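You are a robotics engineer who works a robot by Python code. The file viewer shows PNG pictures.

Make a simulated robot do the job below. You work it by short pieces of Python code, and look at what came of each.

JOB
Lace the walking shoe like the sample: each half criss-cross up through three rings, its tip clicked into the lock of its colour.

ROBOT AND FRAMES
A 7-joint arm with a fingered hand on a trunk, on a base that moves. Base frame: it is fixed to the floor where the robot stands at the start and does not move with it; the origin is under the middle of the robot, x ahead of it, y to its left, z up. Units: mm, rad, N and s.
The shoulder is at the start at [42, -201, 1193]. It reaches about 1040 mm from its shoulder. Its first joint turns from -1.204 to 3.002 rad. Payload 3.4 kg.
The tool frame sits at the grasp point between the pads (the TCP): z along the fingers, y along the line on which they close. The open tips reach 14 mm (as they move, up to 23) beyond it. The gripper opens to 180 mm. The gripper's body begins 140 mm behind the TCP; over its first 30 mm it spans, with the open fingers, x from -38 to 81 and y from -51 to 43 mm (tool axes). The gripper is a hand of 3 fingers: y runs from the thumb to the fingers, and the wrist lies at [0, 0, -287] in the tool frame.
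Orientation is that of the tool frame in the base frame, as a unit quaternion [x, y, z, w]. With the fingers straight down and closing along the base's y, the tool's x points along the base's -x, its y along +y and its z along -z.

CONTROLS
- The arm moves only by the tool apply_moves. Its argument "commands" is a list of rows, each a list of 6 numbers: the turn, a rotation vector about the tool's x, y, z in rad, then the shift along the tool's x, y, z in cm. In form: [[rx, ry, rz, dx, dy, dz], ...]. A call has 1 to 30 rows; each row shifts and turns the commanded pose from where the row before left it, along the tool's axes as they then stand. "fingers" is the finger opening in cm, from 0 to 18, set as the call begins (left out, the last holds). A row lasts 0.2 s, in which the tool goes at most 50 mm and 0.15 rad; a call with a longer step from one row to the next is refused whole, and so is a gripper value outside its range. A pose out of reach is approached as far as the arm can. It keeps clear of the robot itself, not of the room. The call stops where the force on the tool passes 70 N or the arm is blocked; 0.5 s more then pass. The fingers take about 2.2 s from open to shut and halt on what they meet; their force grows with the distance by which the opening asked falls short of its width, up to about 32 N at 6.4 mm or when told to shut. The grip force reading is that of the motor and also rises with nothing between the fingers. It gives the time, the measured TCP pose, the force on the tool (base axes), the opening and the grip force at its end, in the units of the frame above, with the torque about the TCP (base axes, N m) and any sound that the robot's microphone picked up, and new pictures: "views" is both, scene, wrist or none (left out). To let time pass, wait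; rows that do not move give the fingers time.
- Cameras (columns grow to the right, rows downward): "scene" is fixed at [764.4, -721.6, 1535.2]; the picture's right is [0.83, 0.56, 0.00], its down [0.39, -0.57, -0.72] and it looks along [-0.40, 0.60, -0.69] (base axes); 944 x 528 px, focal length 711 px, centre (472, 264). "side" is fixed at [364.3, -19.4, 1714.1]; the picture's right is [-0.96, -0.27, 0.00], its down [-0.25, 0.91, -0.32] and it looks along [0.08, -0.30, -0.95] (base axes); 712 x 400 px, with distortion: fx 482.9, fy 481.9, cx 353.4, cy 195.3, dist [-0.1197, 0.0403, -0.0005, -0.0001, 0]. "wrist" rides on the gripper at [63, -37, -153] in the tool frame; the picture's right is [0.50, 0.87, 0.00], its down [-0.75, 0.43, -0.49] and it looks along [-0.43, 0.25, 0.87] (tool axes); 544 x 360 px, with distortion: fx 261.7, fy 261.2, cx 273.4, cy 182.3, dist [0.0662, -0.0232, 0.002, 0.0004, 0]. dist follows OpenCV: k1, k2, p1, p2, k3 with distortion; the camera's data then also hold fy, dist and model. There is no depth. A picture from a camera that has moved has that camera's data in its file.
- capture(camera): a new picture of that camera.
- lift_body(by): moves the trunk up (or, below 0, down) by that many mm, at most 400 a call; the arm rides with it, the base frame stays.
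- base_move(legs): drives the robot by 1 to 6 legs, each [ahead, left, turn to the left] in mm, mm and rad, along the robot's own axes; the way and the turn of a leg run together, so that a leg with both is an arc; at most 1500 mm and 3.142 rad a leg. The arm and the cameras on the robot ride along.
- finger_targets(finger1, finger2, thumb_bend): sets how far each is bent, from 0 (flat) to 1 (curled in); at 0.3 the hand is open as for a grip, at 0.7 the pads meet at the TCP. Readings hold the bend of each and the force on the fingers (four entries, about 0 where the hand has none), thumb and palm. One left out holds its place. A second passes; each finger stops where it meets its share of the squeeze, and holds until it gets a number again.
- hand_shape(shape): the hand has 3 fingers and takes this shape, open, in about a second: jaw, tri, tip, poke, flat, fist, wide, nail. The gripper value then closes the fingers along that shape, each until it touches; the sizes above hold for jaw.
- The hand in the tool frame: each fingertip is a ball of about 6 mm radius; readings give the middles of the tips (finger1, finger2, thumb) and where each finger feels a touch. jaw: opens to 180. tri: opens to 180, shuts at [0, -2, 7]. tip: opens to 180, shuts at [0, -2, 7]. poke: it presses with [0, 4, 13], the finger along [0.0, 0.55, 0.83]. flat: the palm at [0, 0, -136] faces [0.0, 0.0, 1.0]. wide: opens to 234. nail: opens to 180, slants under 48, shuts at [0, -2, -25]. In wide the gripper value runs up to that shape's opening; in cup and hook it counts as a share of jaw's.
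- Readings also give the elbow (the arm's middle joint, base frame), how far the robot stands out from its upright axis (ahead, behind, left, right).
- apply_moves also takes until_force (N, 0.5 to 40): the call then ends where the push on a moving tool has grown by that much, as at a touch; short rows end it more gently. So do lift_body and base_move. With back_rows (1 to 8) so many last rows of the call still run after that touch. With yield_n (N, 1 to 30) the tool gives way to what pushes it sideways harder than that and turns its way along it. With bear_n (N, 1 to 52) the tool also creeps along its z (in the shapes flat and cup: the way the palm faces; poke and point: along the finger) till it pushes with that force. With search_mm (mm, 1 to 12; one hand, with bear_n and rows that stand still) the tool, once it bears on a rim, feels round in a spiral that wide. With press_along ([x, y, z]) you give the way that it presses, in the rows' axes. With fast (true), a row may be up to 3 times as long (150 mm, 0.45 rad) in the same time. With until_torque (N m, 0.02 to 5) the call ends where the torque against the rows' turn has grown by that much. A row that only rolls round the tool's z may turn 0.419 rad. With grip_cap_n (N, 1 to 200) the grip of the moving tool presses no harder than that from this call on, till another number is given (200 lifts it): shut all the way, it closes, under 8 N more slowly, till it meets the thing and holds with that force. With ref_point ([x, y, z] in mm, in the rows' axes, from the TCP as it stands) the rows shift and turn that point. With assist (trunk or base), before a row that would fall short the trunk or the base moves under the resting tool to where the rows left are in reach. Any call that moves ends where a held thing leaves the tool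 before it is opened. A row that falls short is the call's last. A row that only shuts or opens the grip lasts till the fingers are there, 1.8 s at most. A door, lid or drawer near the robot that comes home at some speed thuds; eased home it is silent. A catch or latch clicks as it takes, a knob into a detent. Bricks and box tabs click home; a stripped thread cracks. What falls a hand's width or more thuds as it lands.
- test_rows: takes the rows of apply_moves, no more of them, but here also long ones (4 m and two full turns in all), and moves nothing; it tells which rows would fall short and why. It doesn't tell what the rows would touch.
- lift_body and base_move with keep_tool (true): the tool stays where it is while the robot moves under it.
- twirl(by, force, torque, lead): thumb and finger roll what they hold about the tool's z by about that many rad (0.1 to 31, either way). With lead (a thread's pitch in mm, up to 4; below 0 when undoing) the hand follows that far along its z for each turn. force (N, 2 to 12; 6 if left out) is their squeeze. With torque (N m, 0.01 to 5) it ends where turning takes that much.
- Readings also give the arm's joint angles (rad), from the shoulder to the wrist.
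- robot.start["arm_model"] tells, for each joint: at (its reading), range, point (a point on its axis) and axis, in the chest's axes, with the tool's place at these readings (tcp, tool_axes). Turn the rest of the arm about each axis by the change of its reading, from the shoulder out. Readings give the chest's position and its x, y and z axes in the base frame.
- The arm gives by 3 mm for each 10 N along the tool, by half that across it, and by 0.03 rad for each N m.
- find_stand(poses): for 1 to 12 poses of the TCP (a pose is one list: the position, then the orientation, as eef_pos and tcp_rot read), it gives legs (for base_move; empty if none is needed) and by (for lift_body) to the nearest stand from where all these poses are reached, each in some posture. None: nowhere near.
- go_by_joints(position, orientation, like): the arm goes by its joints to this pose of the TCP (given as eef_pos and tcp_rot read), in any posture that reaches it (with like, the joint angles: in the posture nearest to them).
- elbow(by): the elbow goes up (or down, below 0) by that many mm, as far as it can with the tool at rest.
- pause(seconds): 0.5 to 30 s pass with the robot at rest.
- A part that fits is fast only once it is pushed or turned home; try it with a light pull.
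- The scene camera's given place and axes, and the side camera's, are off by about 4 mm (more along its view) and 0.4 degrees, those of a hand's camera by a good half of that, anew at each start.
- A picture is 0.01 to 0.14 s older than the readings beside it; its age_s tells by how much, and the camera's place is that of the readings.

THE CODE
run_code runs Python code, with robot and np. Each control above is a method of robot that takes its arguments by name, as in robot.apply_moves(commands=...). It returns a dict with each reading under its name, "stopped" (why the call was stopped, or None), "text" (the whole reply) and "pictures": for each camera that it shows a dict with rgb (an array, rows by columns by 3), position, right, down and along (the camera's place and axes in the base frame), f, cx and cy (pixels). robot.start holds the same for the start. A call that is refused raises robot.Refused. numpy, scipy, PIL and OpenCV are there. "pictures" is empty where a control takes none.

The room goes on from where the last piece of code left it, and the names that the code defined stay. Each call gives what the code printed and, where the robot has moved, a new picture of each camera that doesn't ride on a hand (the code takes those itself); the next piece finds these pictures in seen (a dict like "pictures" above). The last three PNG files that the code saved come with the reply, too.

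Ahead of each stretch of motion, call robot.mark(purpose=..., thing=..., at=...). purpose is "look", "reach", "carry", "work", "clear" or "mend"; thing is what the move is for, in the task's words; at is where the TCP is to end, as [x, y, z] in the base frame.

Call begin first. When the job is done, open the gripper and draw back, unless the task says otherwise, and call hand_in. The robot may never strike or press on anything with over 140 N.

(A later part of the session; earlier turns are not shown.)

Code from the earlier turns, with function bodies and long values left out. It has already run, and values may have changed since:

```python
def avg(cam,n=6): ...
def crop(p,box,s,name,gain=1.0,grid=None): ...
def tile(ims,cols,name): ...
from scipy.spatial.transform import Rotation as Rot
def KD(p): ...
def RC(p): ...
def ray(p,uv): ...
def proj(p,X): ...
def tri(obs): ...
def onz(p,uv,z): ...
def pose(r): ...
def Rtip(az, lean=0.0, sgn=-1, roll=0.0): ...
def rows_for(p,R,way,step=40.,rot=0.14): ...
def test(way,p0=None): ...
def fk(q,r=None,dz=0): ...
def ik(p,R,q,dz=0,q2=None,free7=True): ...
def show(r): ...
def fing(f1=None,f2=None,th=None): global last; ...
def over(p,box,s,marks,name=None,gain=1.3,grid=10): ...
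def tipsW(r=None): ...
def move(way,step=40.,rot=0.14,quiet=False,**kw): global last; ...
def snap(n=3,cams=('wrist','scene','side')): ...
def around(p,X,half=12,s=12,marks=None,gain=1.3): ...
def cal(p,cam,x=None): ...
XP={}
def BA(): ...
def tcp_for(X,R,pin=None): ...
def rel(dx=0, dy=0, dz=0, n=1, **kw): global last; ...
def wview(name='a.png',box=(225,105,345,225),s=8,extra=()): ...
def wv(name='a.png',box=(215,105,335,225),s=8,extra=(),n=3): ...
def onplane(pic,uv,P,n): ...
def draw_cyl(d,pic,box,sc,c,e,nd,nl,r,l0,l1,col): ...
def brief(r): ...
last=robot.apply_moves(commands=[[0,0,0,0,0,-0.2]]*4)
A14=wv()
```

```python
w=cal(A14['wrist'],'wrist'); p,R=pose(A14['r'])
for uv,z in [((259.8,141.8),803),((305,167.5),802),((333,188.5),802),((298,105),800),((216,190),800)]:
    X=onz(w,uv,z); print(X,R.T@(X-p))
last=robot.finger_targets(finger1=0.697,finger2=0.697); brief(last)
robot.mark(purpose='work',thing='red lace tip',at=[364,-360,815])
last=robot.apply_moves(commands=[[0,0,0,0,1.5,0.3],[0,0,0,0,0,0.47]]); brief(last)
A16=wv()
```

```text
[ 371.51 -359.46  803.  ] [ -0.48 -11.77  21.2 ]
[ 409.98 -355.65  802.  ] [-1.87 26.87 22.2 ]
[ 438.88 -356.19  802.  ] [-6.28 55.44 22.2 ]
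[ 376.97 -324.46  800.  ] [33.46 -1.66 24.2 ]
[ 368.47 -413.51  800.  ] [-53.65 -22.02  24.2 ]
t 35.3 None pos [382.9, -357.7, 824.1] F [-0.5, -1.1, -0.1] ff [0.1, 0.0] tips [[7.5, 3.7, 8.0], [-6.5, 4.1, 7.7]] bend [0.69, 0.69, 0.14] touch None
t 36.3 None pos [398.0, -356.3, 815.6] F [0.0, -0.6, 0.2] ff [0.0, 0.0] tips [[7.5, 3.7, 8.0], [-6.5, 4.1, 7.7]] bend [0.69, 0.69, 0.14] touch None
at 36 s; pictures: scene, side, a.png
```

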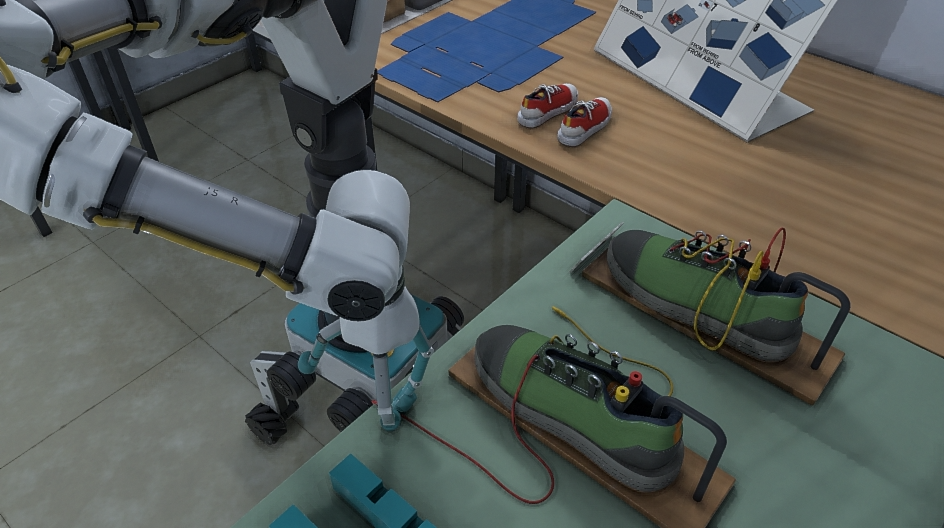

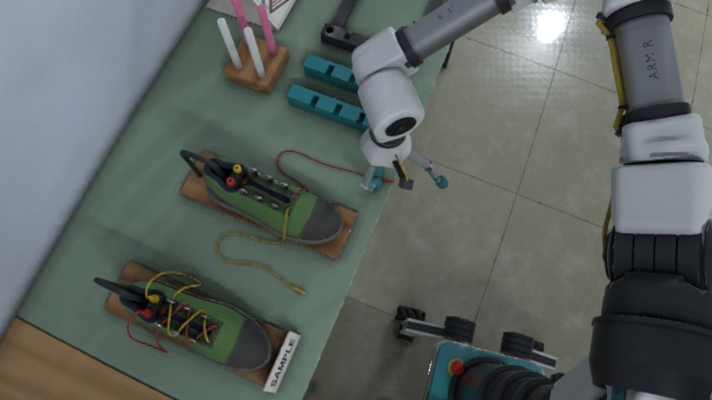

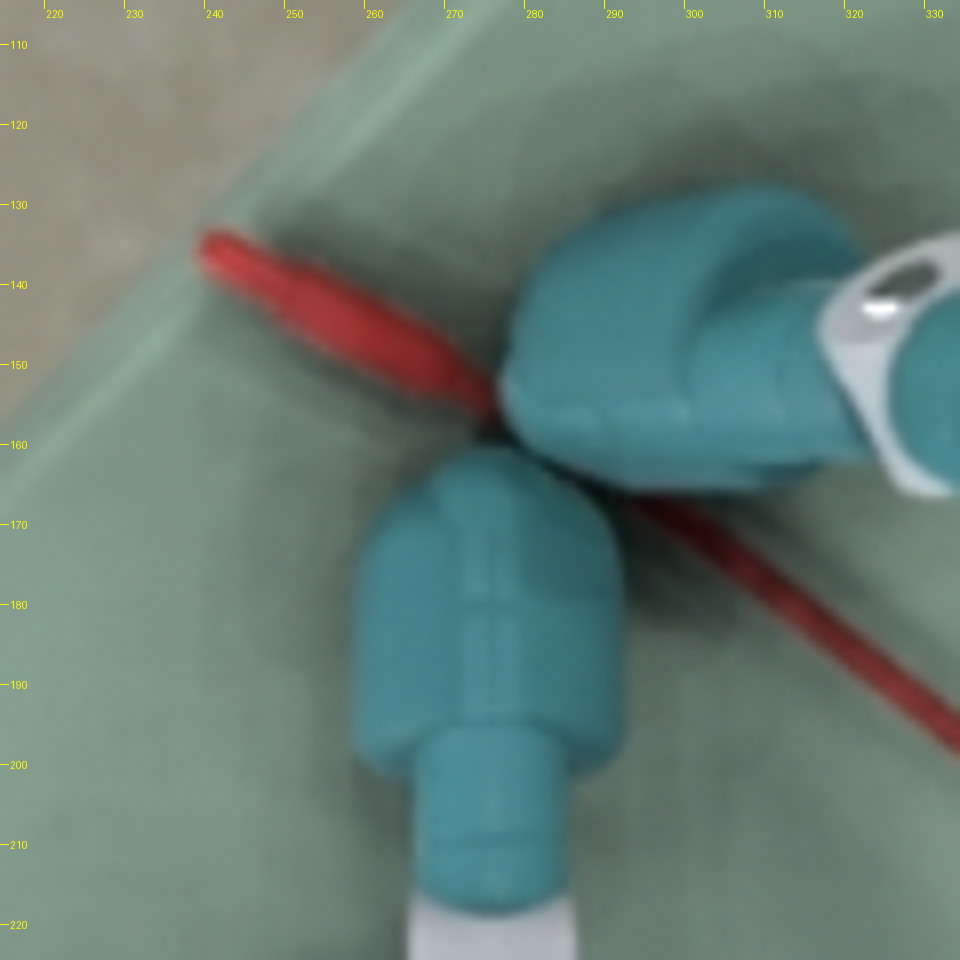

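```python
last=robot.apply_moves(commands=[[0,0,0,0,-0.4,0.04]]+[[0,0,0,0,-0.4,0]]*4); brief(last)
A17=wv()
over(cal(A17['side'],'side'),(365,160,415,205),16,[(x,6) for x in tipsW()],'b.png',gain=1.4)
```

```text
t 37.8 None pos [379.1, -358.2, 815.2] F [0.1, -0.3, 1.0] ff [0.0, 0.7] tips [[7.1, 4.4, 6.5], [-7.0, 5.6, 7.7]] bend [0.69, 0.69, 0.14] touch [None, [-8.4, 2.8, 14.5], None]
at 38 s; pictures: scene, side, a.png, b.png
```

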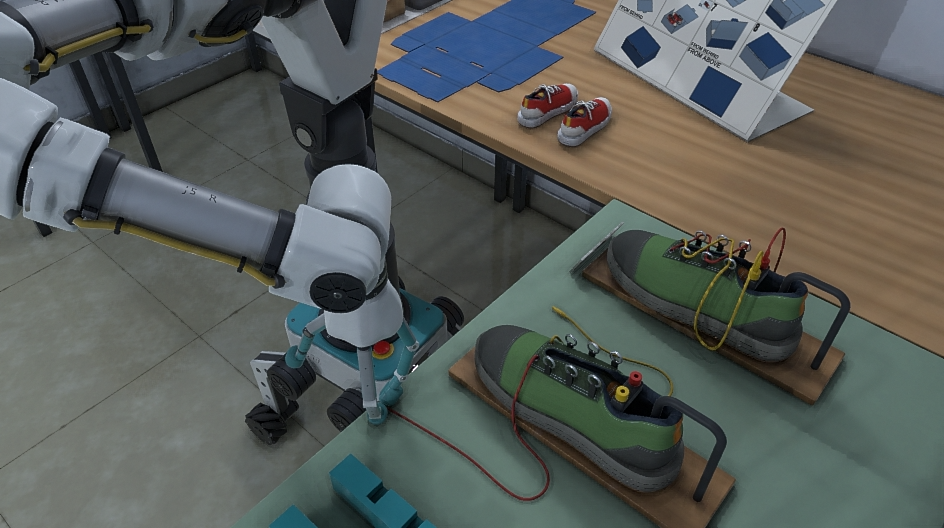

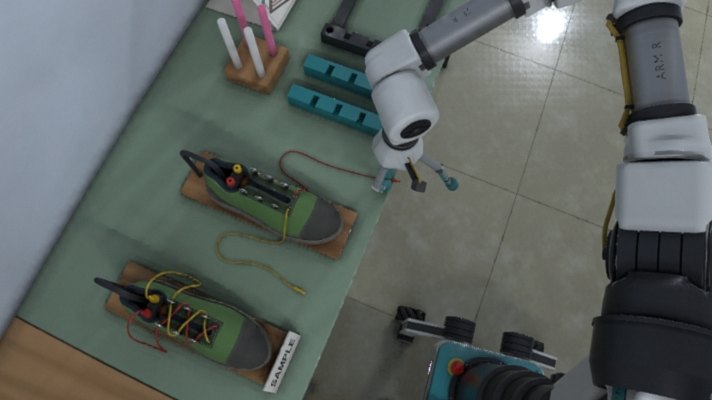

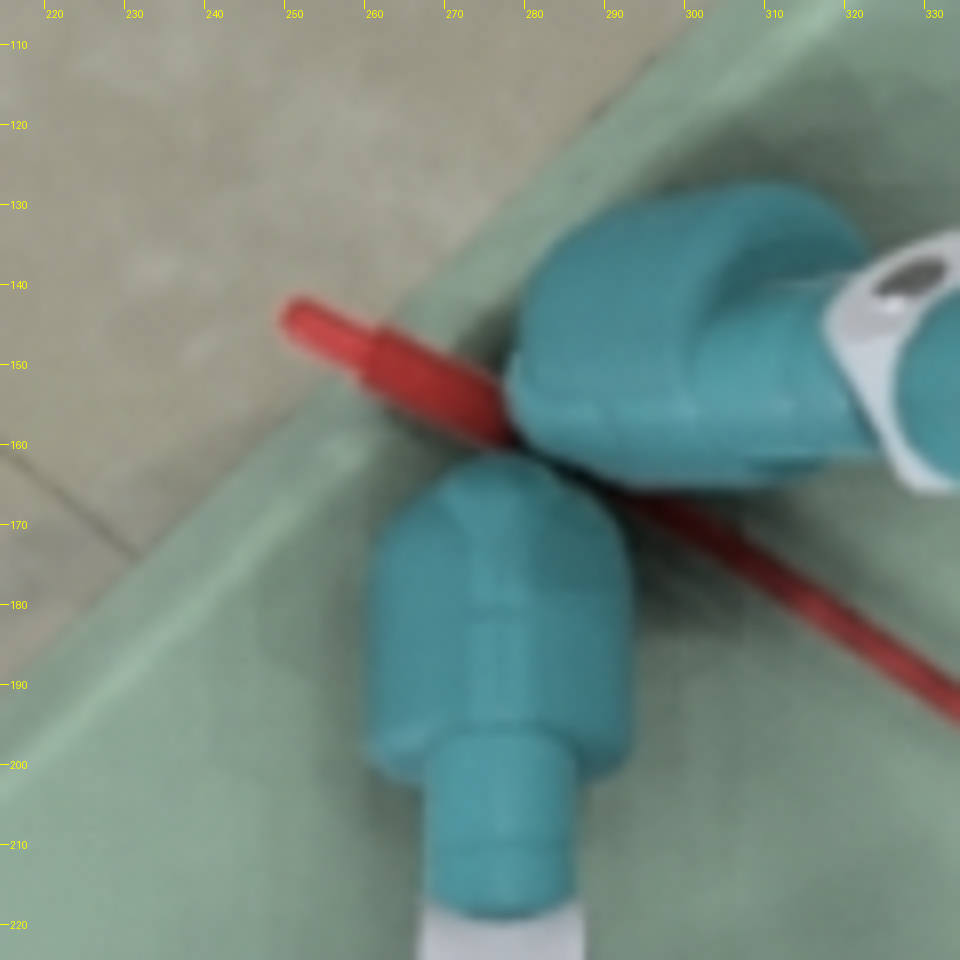

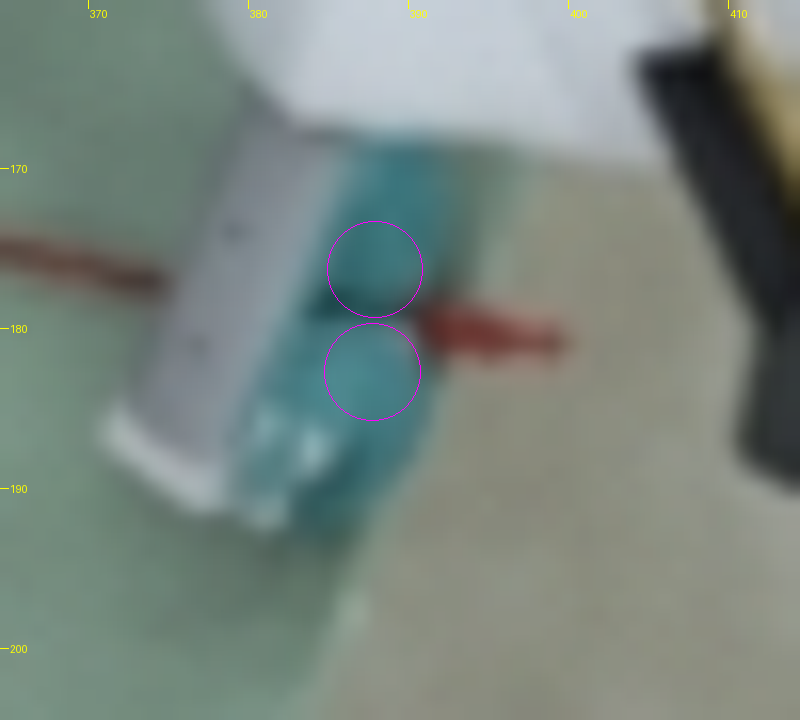

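```python
last=robot.apply_moves(commands=[[0,0,0,0,-0.3,0]]*5); brief(last)
A18=wv()
i1=over(cal(A18['side'],'side'),(370,160,420,205),16,[(x,6) for x in tipsW()],gain=1.4)
i2=over(cal(A18['scene'],'scene'),(340,375,400,435),12,[(x,6) for x in tipsW()],gain=1.6)
tile([i1,i2],2,'b.png')
```

```text
t 39.5 None pos [364.8, -360.8, 816.8] F [-0.4, 0.3, 1.3] ff [0.0, 0.0] tips [[7.1, 4.4, 6.5], [-6.5, 3.7, 6.8]] bend [0.69, 0.69, 0.14] touch None
at 43 s; pictures: scene, side, a.png, b.png
```

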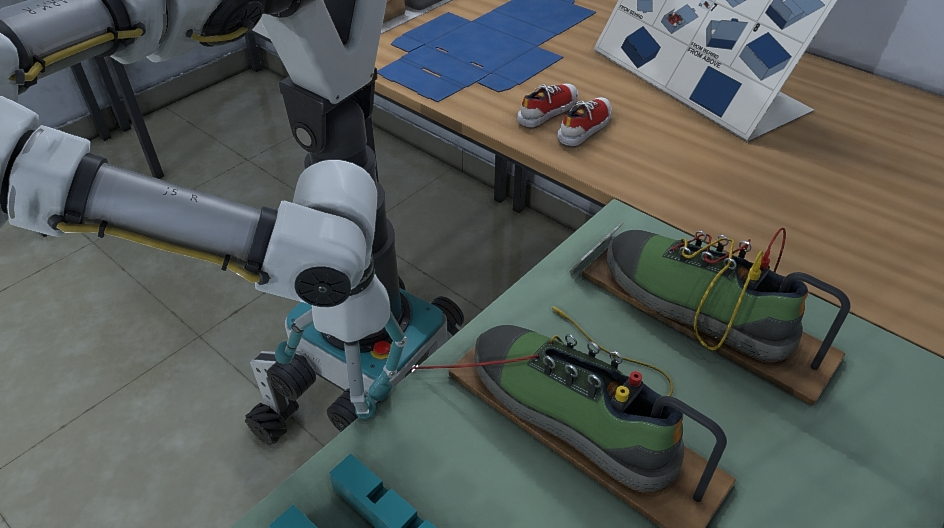

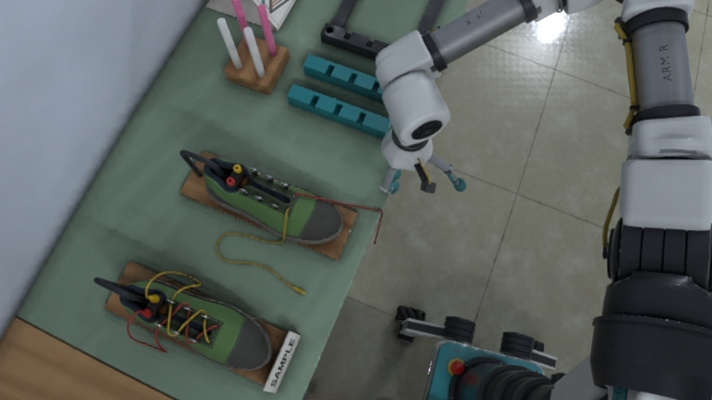

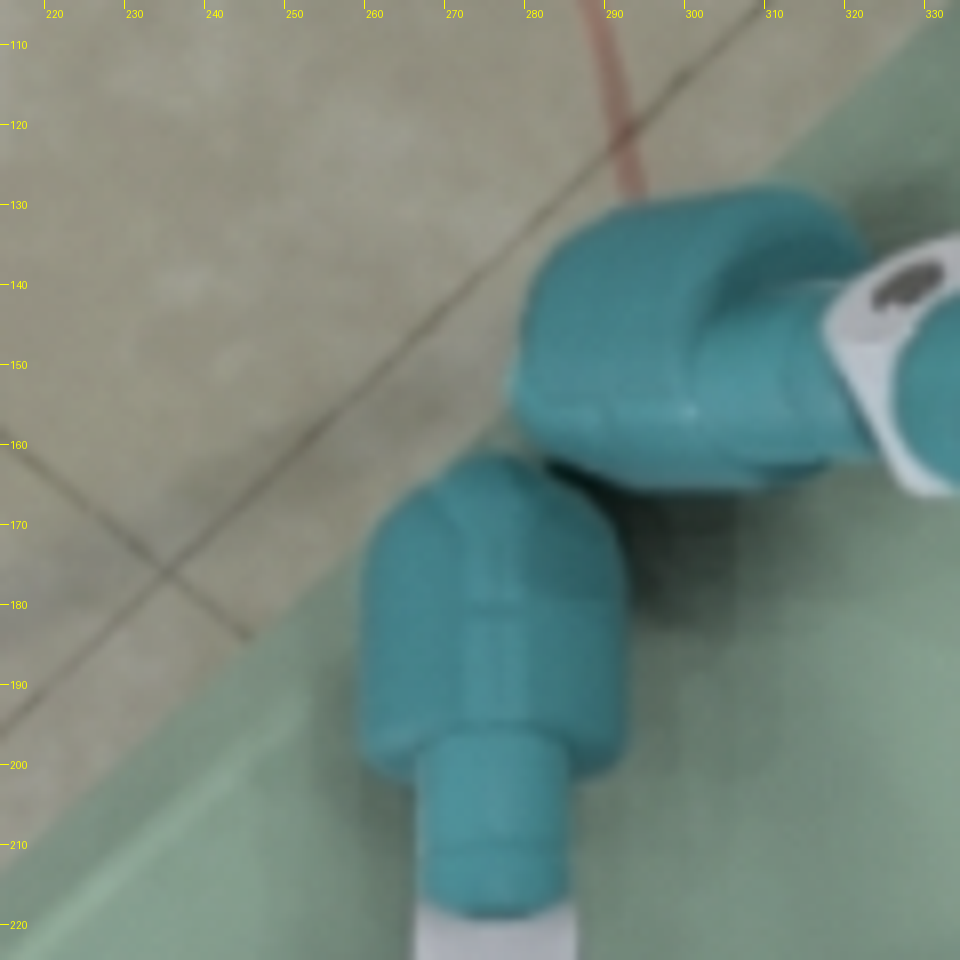

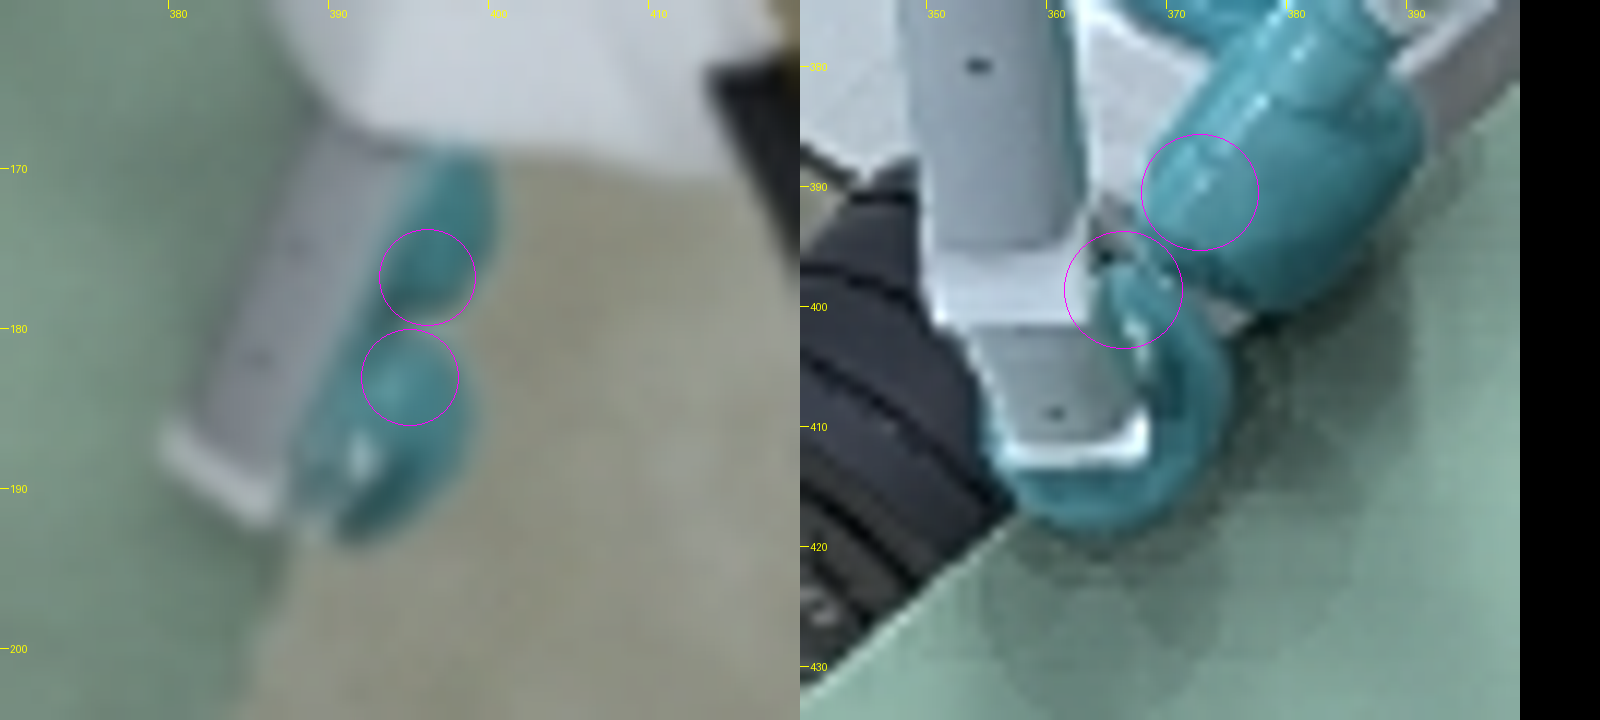

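```python
A19=snap(4)
crop(A19['wrist'],(0,0,544,360),2.2,'a.png',1.2,20)
crop(A19['side'],(280,175,410,260),9,'b.png',1.4,10)
crop(A19['scene'],(380,320,560,440),7,'c.png',1.5,10)
```

```text
at 43 s; pictures: a.png, b.png, c.png
```

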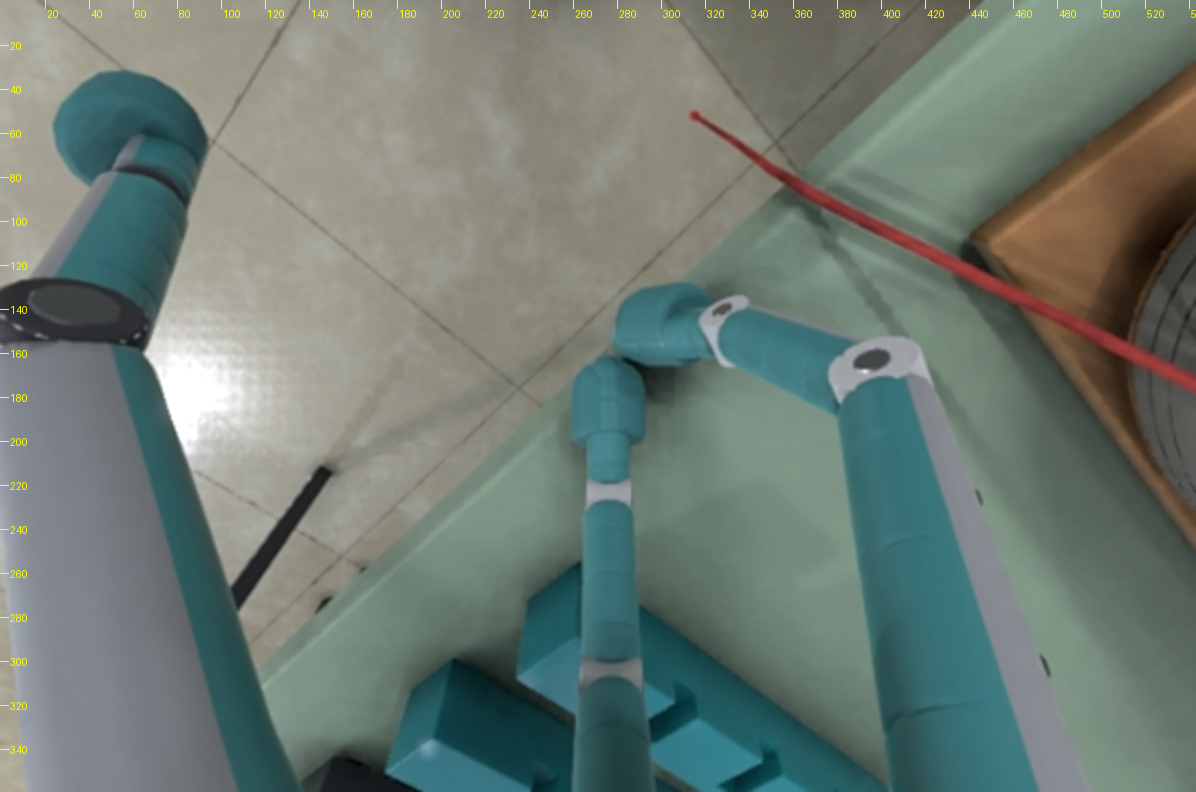

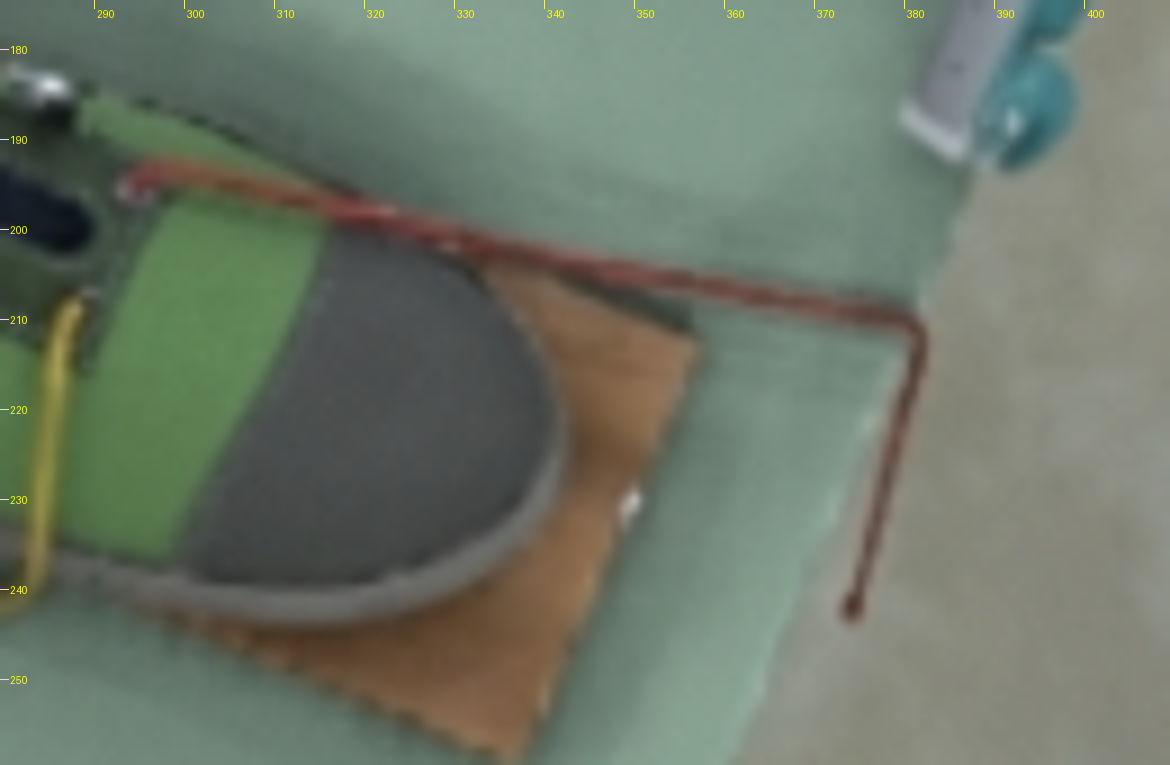

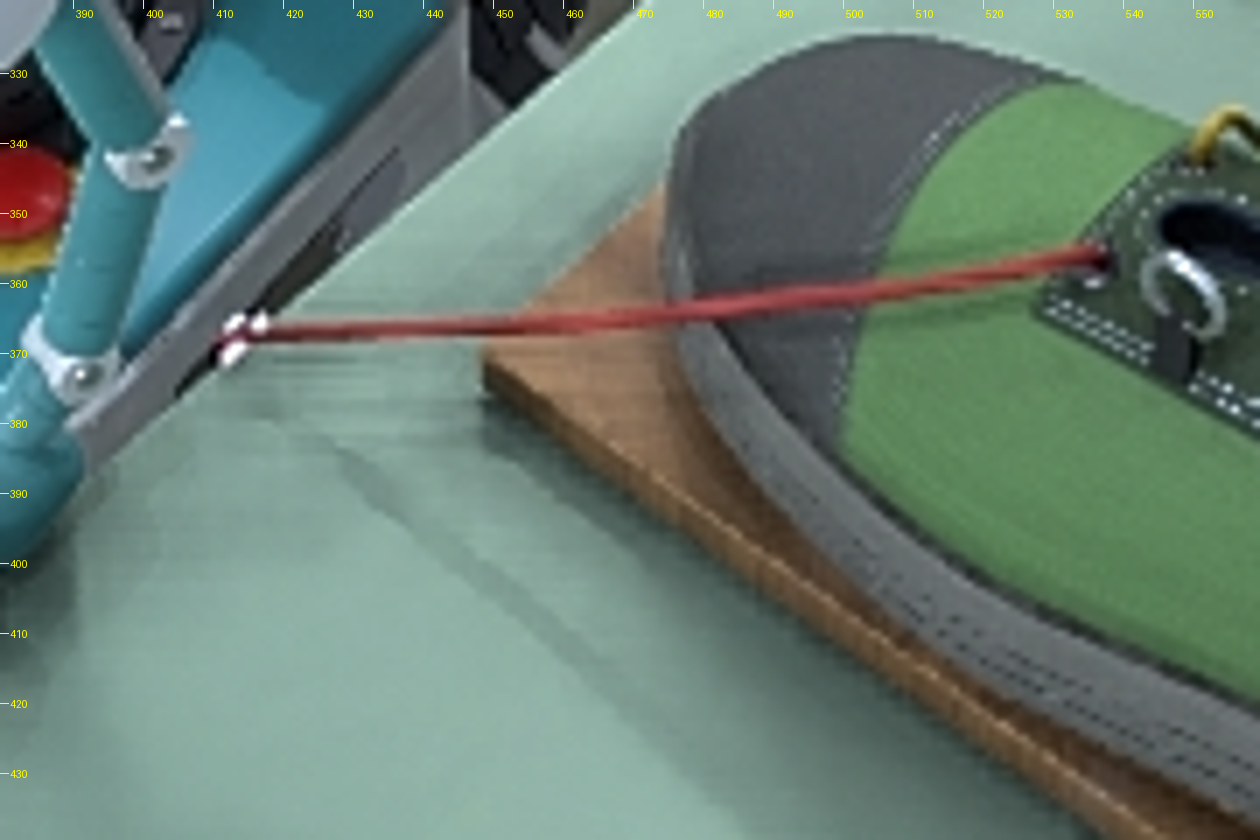

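```python
w=cal(A19['wrist'],'wrist'); dd=cal(A19['side'],'side'); s=cal(A19['scene'],'scene')
print(tri([(w,(315.3,52)),(dd,(374.2,242.2))]))
E,r=tri([(w,(354,77.5)),(dd,(381.5,211)),(s,(411.5,368.5))]); print(E,r)
o,v=ray(w,(315.3,52)); 
for z in (600,580,560,540): print(z,onz(w,(315.3,52),z),onz(dd,(374.2,242.2),z))
print(np.linalg.norm(E-XP['redroot']))
i1=crop(w,(300,38,370,98),10,None,1.2,10); i2=crop(dd,(360,200,395,250),12,None,1.4,10); tile([i1,i2],2,'a.png')
def Rh(azz,down=0.):
    # tool z to azimuth azz, 'down' degrees below horizontal, -y downward
    return Rtip(azz+180,lean=-(90-down))
print(Rh(30))
for azz in (10,30,50,70):
    a=np.radians(azz); zd=np.array([np.cos(a),np.sin(a),0]); T=np.array([378,-292,585])
    way=[((300,-360,800),Rtip(188+(azz-8)*.3,lean=-25)),(T-zd*110+[0,0,70],Rh(azz,20)),(T-zd*60,Rh(azz)),(T-zd*7,Rh(azz))]
    print(azz); test(way)
```

```text
(array([ 381.27, -286.58,  543.31]), [array([0.17, 0.44]), array([0.19, 0.17])])
[ 377.28 -292.59  793.7 ] [array([5.87, 4.09]), array([1.14, 1.38]), array([-1.95,  1.1 ])]
600 [ 372.38 -288.77  600.  ] [ 380.96 -273.88  600.  ]
580 [ 375.31 -287.9   580.  ] [ 381.27 -278.46  580.  ]
560 [ 378.25 -287.04  560.  ] [ 381.57 -283.04  560.  ]
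540 [ 381.18 -286.17  540.  ] [ 381.88 -287.63  540.  ]
189.6401685869712
[[-0.5   0.    0.87]
 [ 0.87  0.    0.5 ]
 [-0.    1.   -0.  ]]
10
would fall short: row 2, 3, 4 (row 2: joint 3, 5 at its end (1 is at the shoulder); short by 77.0 mm and 0.384 rad; another posture of the arm reaches the last pose; with assist the robot looks for a place from which the rows are in reach)
fingertips at the last pose, as now bent (base frame): [[376.0, -287.0, 587.0], [378.0, -301.0, 587.0], [368.0, -296.0, 465.0]]
30
would fall short: row 2, 3, 4 (row 2: joint 3, 5 at its end (1 is at the shoulder); short by 50.0 mm and 0.279 rad; another posture of the arm reaches the last pose; with assist the robot looks for a place from which the rows are in reach)
fingertips at the last pose, as now bent (base frame): [[374.0, -287.0, 587.0], [380.0, -300.0, 587.0], [369.0, -299.0, 465.0]]
50
every row is in reach
fingertips at the last pose, as now bent (base frame): [[372.0, -289.0, 587.0], [382.0, -298.0, 587.0], [371.0, -301.0, 465.0]]
70
would fall short: row 2, 3, 4 (row 2: joint 1, 5 at its end (1 is at the shoulder); short by 37.0 mm and 0.262 rad; another posture of the arm reaches the last pose; with assist the robot looks for a place from which the rows are in reach)
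fingertips at the last pose, as now bent (base frame): [[370.0, -290.0, 587.0], [383.0, -296.0, 587.0], [373.0, -303.0, 465.0]]
at 43 s; pictures: scene, side, a.png
```

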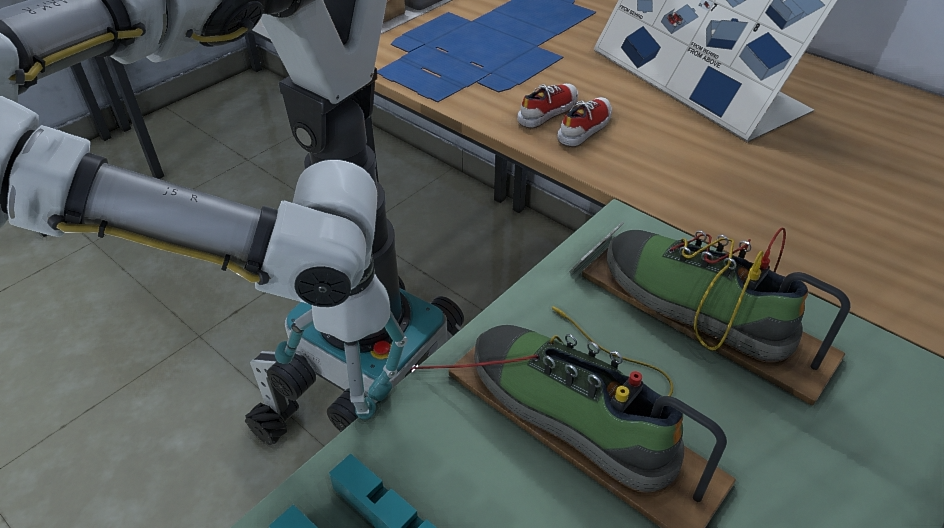

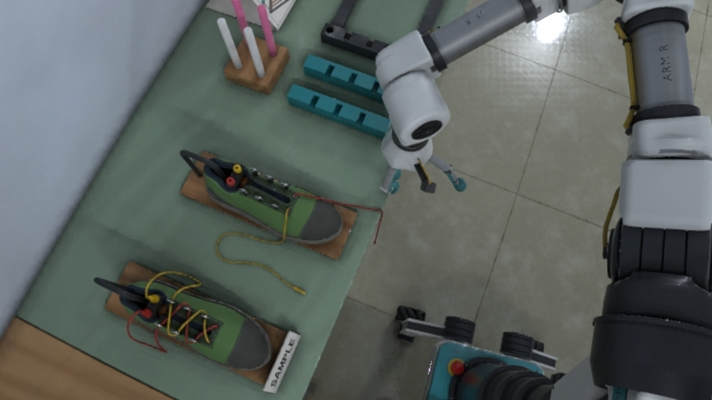

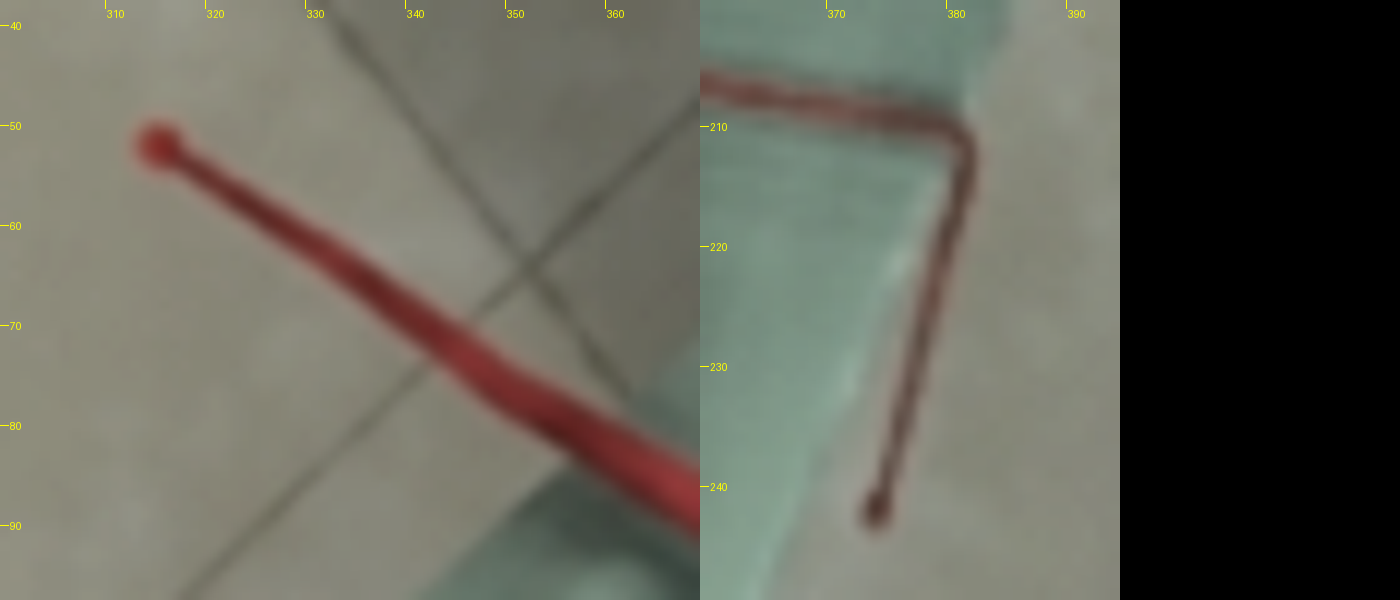

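```python
def Rh(azz,down=0.):
    a=np.radians(azz); dn=np.radians(down)
    z=np.array([np.cos(a)*np.cos(dn),np.sin(a)*np.cos(dn),-np.sin(dn)]); x=np.array([-np.sin(a),np.cos(a),0]); y=np.cross(z,x)
    return np.column_stack([x,y,z])
def interp(p,R,way,n=8):
    out=[]
    for w_ in way:
        q,Q=np.array(w_[0],float),w_[1]; rv=Rot.from_matrix(R.T@Q).as_rotvec()
        for i in range(1,n+1): out.append((p+(q-p)*i/n,R@Rot.from_rotvec(rv*i/n).as_matrix()))
        p,R=q,Q
    return out
T=np.array([381,-286.5,556])
for azz,dn in [(40,0),(50,0),(60,0),(50,15),(60,15),(70,15),(60,25)]:
    R=Rh(azz,dn); zd=Rh(azz,0)[:,2]
    way=[((310,-370,790),Rtip(188+(azz-8)*.4,lean=-20)),(T-zd*120+[0,0,80],Rh(azz,dn+20)),(T-zd*60,R),(T-zd*7,R)]
    print(azz,dn); test(way)
    q=np.array(last['joint angles']); p0,R0=pose(last)
    for pp,RR in interp(p0,R0,way,4): q,e,el=ik(pp,RR,q,free7=False)
    print('   ',q,round(e,1),el,'wrist',pp-287*RR[:,2])
```

```text
40 0
would fall short: row 2, 3, 4 (row 2: joint 3, 7 at its end (1 is at the shoulder); short by 36.0 mm and 0.209 rad; another posture of the arm reaches the last pose; with assist the robot looks for a place from which the rows are in reach)
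fingertips at the last pose, as now bent (base frame): [[376.0, -282.0, 558.0], [384.0, -294.0, 558.0], [373.0, -295.0, 436.0]]
    [ 0.14  0.81 -1.11  0.76 -2.63 -1.35 -2.82] 0.0 [  76.38 -459.05  906.72] wrist [ 155.78 -475.48  556.  ]
50 0
every row is in reach
fingertips at the last pose, as now bent (base frame): [[375.0, -283.0, 558.0], [385.0, -293.0, 558.0], [374.0, -296.0, 436.0]]
    [ 0.24  0.76 -1.12  0.6  -2.84 -1.47 -2.68] 0.0 [ 107.08 -446.35  900.79] wrist [ 192.02 -511.72  556.  ]
60 0
would fall short: row 2, 3, 4 (row 2: joint 5 at its end (1 is at the shoulder); short by 36.0 mm and 0.227 rad; another posture of the arm reaches the last pose; with assist the robot looks for a place from which the rows are in reach)
fingertips at the last pose, as now bent (base frame): [[374.0, -284.0, 558.0], [386.0, -292.0, 558.0], [375.0, -297.0, 436.0]]
    [ 0.44  0.58 -1.34  0.12 -2.86 -1.78 -2.58] 1.2 [ 170.99 -384.02  876.89] wrist [ 234.   -541.11  556.  ]
50 15
every row is in reach
fingertips at the last pose, as now bent (base frame): [[375.0, -283.0, 556.0], [385.0, -292.0, 556.0], [354.0, -319.0, 441.0]]
    [ 0.17  1.03 -1.1   1.11 -2.86 -0.99 -2.69] 0.0 [  79.45 -515.61  971.27] wrist [ 198.31 -504.23  630.28]
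60 15
would fall short: row 2, 3, 4 (row 2: joint 1, 5 at its end (1 is at the shoulder); short by 15.0 mm and 0.087 rad; another posture of the arm reaches the last pose; with assist the robot looks for a place from which the rows are in reach)
fingertips at the last pose, as now bent (base frame): [[374.0, -283.0, 556.0], [386.0, -291.0, 556.0], [360.0, -323.0, 441.0]]
    [ 0.45  1.   -1.45  0.96 -2.86 -1.15 -2.66] 0.0 [ 133.58 -507.11  974.89] wrist [ 238.89 -532.64  630.28]
70 15
would fall short: row 2, 3, 4 (row 2: joint 1, 5 at its end (1 is at the shoulder); short by 25.0 mm and 0.14 rad; another posture of the arm reaches the last pose; with assist the robot looks for a place from which the rows are in reach)
fingertips at the last pose, as now bent (base frame): [[374.0, -284.0, 556.0], [386.0, -290.0, 556.0], [366.0, -326.0, 441.0]]
    [-1.15  1.73  0.17  1.75 -2.86 -0.67 -2.63] 172.1 [ 115.45 -579.97 1184.33] wrist [ 283.79 -553.58  630.28]
60 25
would fall short: row 3, 4 (row 3: joint 1, 5 at its end (1 is at the shoulder); short by 99.0 mm and 0.332 rad; another posture of the arm reaches the last pose; with assist the robot looks for a place from which the rows are in reach)
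fingertips at the last pose, as now bent (base frame): [[374.0, -283.0, 554.0], [386.0, -291.0, 555.0], [350.0, -340.0, 448.0]]
    [-1.15  1.67  0.19  1.82 -2.86 -0.47 -2.58] 139.6 [  94.87 -583.11 1177.06] wrist [ 247.44 -517.82  677.29]
at 43 s; pictures: scene, side
```

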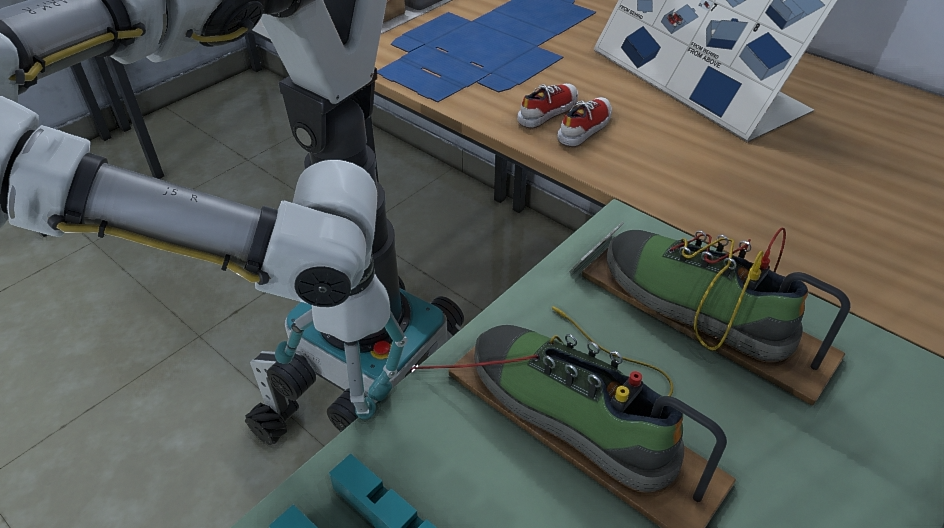

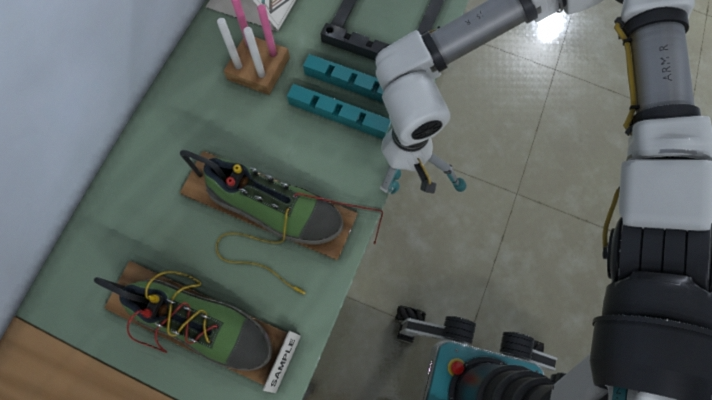

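```python
E1,r=tri([(w,(400,104)),(dd,(366,208))]); 
# line of the span from two cameras' planes
def plane(pic,a,b):
    o,v1=ray(pic,a); _,v2=ray(pic,b); n=np.cross(v1,v2); return o,n/np.linalg.norm(n)
pl=[plane(w,(380,93.5),(460,131.5)),plane(dd,(376,209.3),(350,205)),plane(s,(420,367),(455,365.8))]
for x in (395,409,425):
    A=np.array([n[1:] for o,n in pl]); b=np.array([n@o-n[0]*x for o,n in pl]); print(x,np.linalg.lstsq(A,b,rcond=None)[:2])
```

```text
395 (array([-289.67,  809.27]), array([0.67]))
409 (array([-286.11,  816.33]), array([0.73]))
425 (array([-282.04,  824.39]), array([0.8]))
at 43 s; pictures: none, as the robot has not moved
```

```python
robot.mark(purpose='mend',thing='red lace',at=[409,-286,817])
last=robot.finger_targets(finger1=0.66,finger2=0.66); brief(last)
R=Rtip(194); t=tcp_for((413,-285,810),R); print(t)
move([((378,-335,842),Rtip(190)),((t[0]-4,t[1]-2,845),R),((t[0],t[1],835),R),((t[0],t[1],817.2),R,9)],step=30)
A20=wv(box=(195,85,375,235),s=6)
```

```text
t 44.1 None pos [364.8, -361.1, 816.8] F [-0.1, 0.0, -0.4] ff [0.1, 0.0] tips [[12.0, 7.5, 7.2], [-12.9, 7.5, 6.7]] bend [0.66, 0.66, 0.14] touch None
[ 407.86 -286.28  817.  ]
t 46.0 stop None pos [406.6, -287.0, 815.7] F [0.8, 0.4, -0.8] T [0.02, -0.01, 0.02]
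 bend [0.66, 0.66, 0.14] ff [0.6, 0.0, 0.1, 0.1, 0.1, 0.0] tips [[12.0, 7.5, 7.2], [-12.9, 7.5, 6.7], [-0.3, -117.9, -2.5]] w 111.2 gf 0.2
 q [-0.801, 2.159, 0.421, 2.059, -1.471, 0.942, -2.557] elbow [232.1, -513.1, 1313.7]
  touch [[12.9, 6.6, 14.7], None, None]
  joints allow a turn about the tool's z of [5.76, -0.349]
  err [-1.26 -0.72 -1.5 ] [-0.25  0.05 -0.03]
at 46 s; pictures: scene, side, a.png
```

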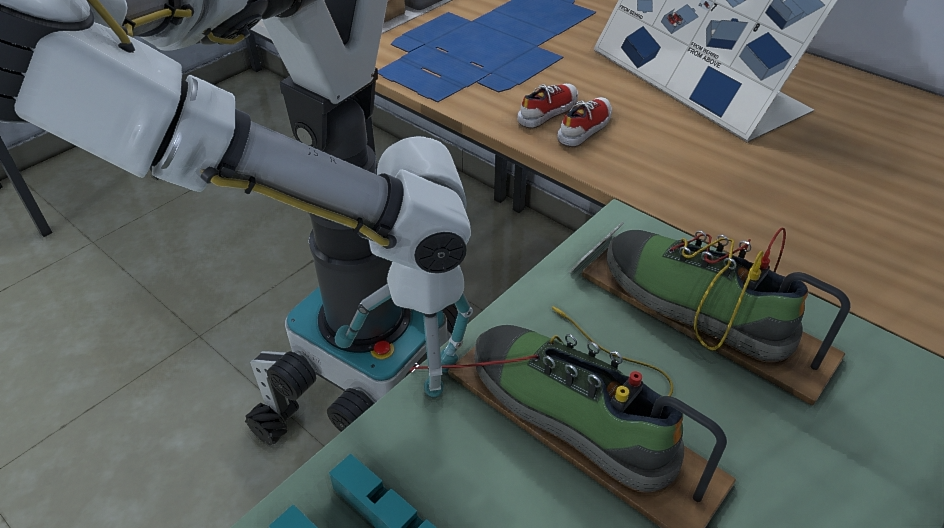

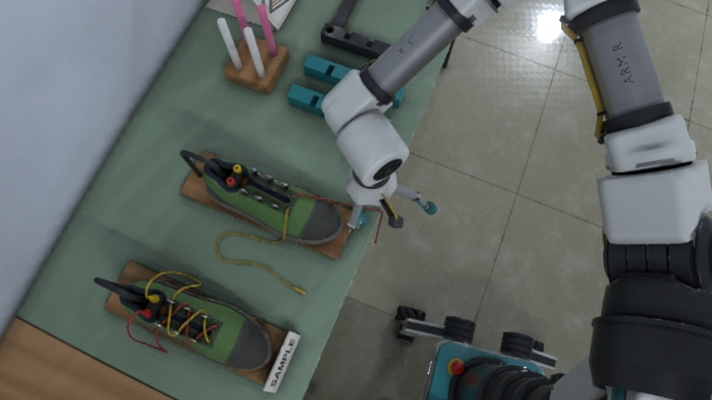

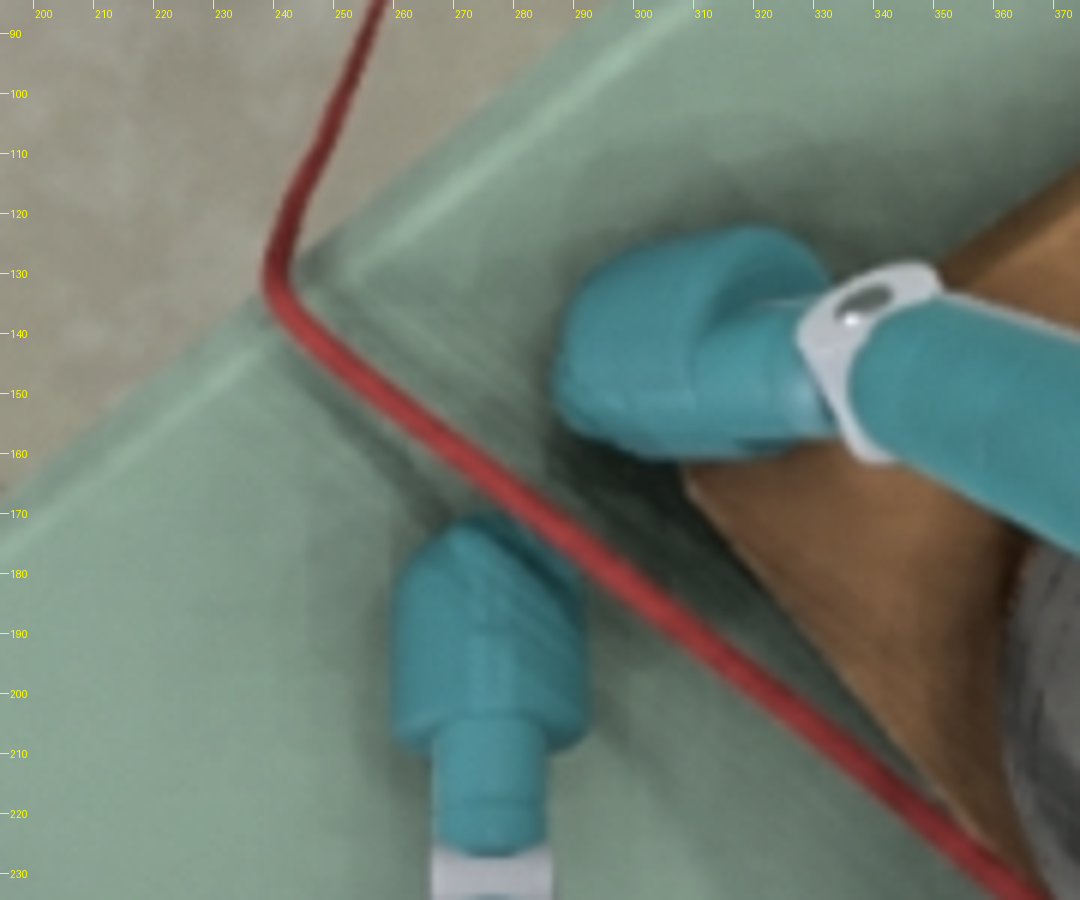

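```python
last=robot.apply_moves(commands=[[0,0,0,0,0,-0.15]]); brief(last)
last=robot.finger_targets(finger1=0.72,finger2=0.72); brief(last)
A21=wv('b.png',box=(195,85,375,235),s=6)
if max(last['finger forces'][:2])<1:
    robot.mark(purpose='mend',thing='red lace',at=[370,-295,900])
    move([((395,-290,840),Rtip(194),10),((368,-297,900),Rtip(192),15)])
A22=wv(box=(195,85,375,235),s=6)
```

```text
t 46.7 None pos [406.2, -286.5, 817.8] F [0.1, -0.1, -0.1] ff [0.0, 0.0] tips [[14.4, 7.6, 8.2], [-12.9, 7.5, 6.7]] bend [0.66, 0.66, 0.14] touch None
t 47.7 None pos [406.5, -286.7, 817.5] F [0.3, 0.7, 0.4] ff [0.1, 0.0] tips [[4.5, 1.1, 4.3], [-5.4, 0.5, 5.0]] bend [0.71, 0.71, 0.14] touch None
t 49.9 stop None pos [366.8, -297.2, 899.0] F [0.5, 0.1, -0.6] T [0.0, 0.0, 0.0]
 bend [0.71, 0.71, 0.14] ff [0.1, 0.0, 0.0, 0.1, 0.0, 0.0] tips [[3.8, 1.5, 4.5], [-4.0, 1.3, 4.7], [-0.3, -117.9, -2.5]] w 104.1 gf 0.0
 q [-0.478, 1.983, 0.361, 2.194, -1.405, 1.19, -2.581] elbow [150.2, -550.6, 1314.6]
  joints allow a turn about the tool's z of [5.934, -0.349]
  err [-1.2 -0.2 -1. ] [0.31 0.2  0.34]
at 50 s; pictures: scene, side, b.png, a.png
```

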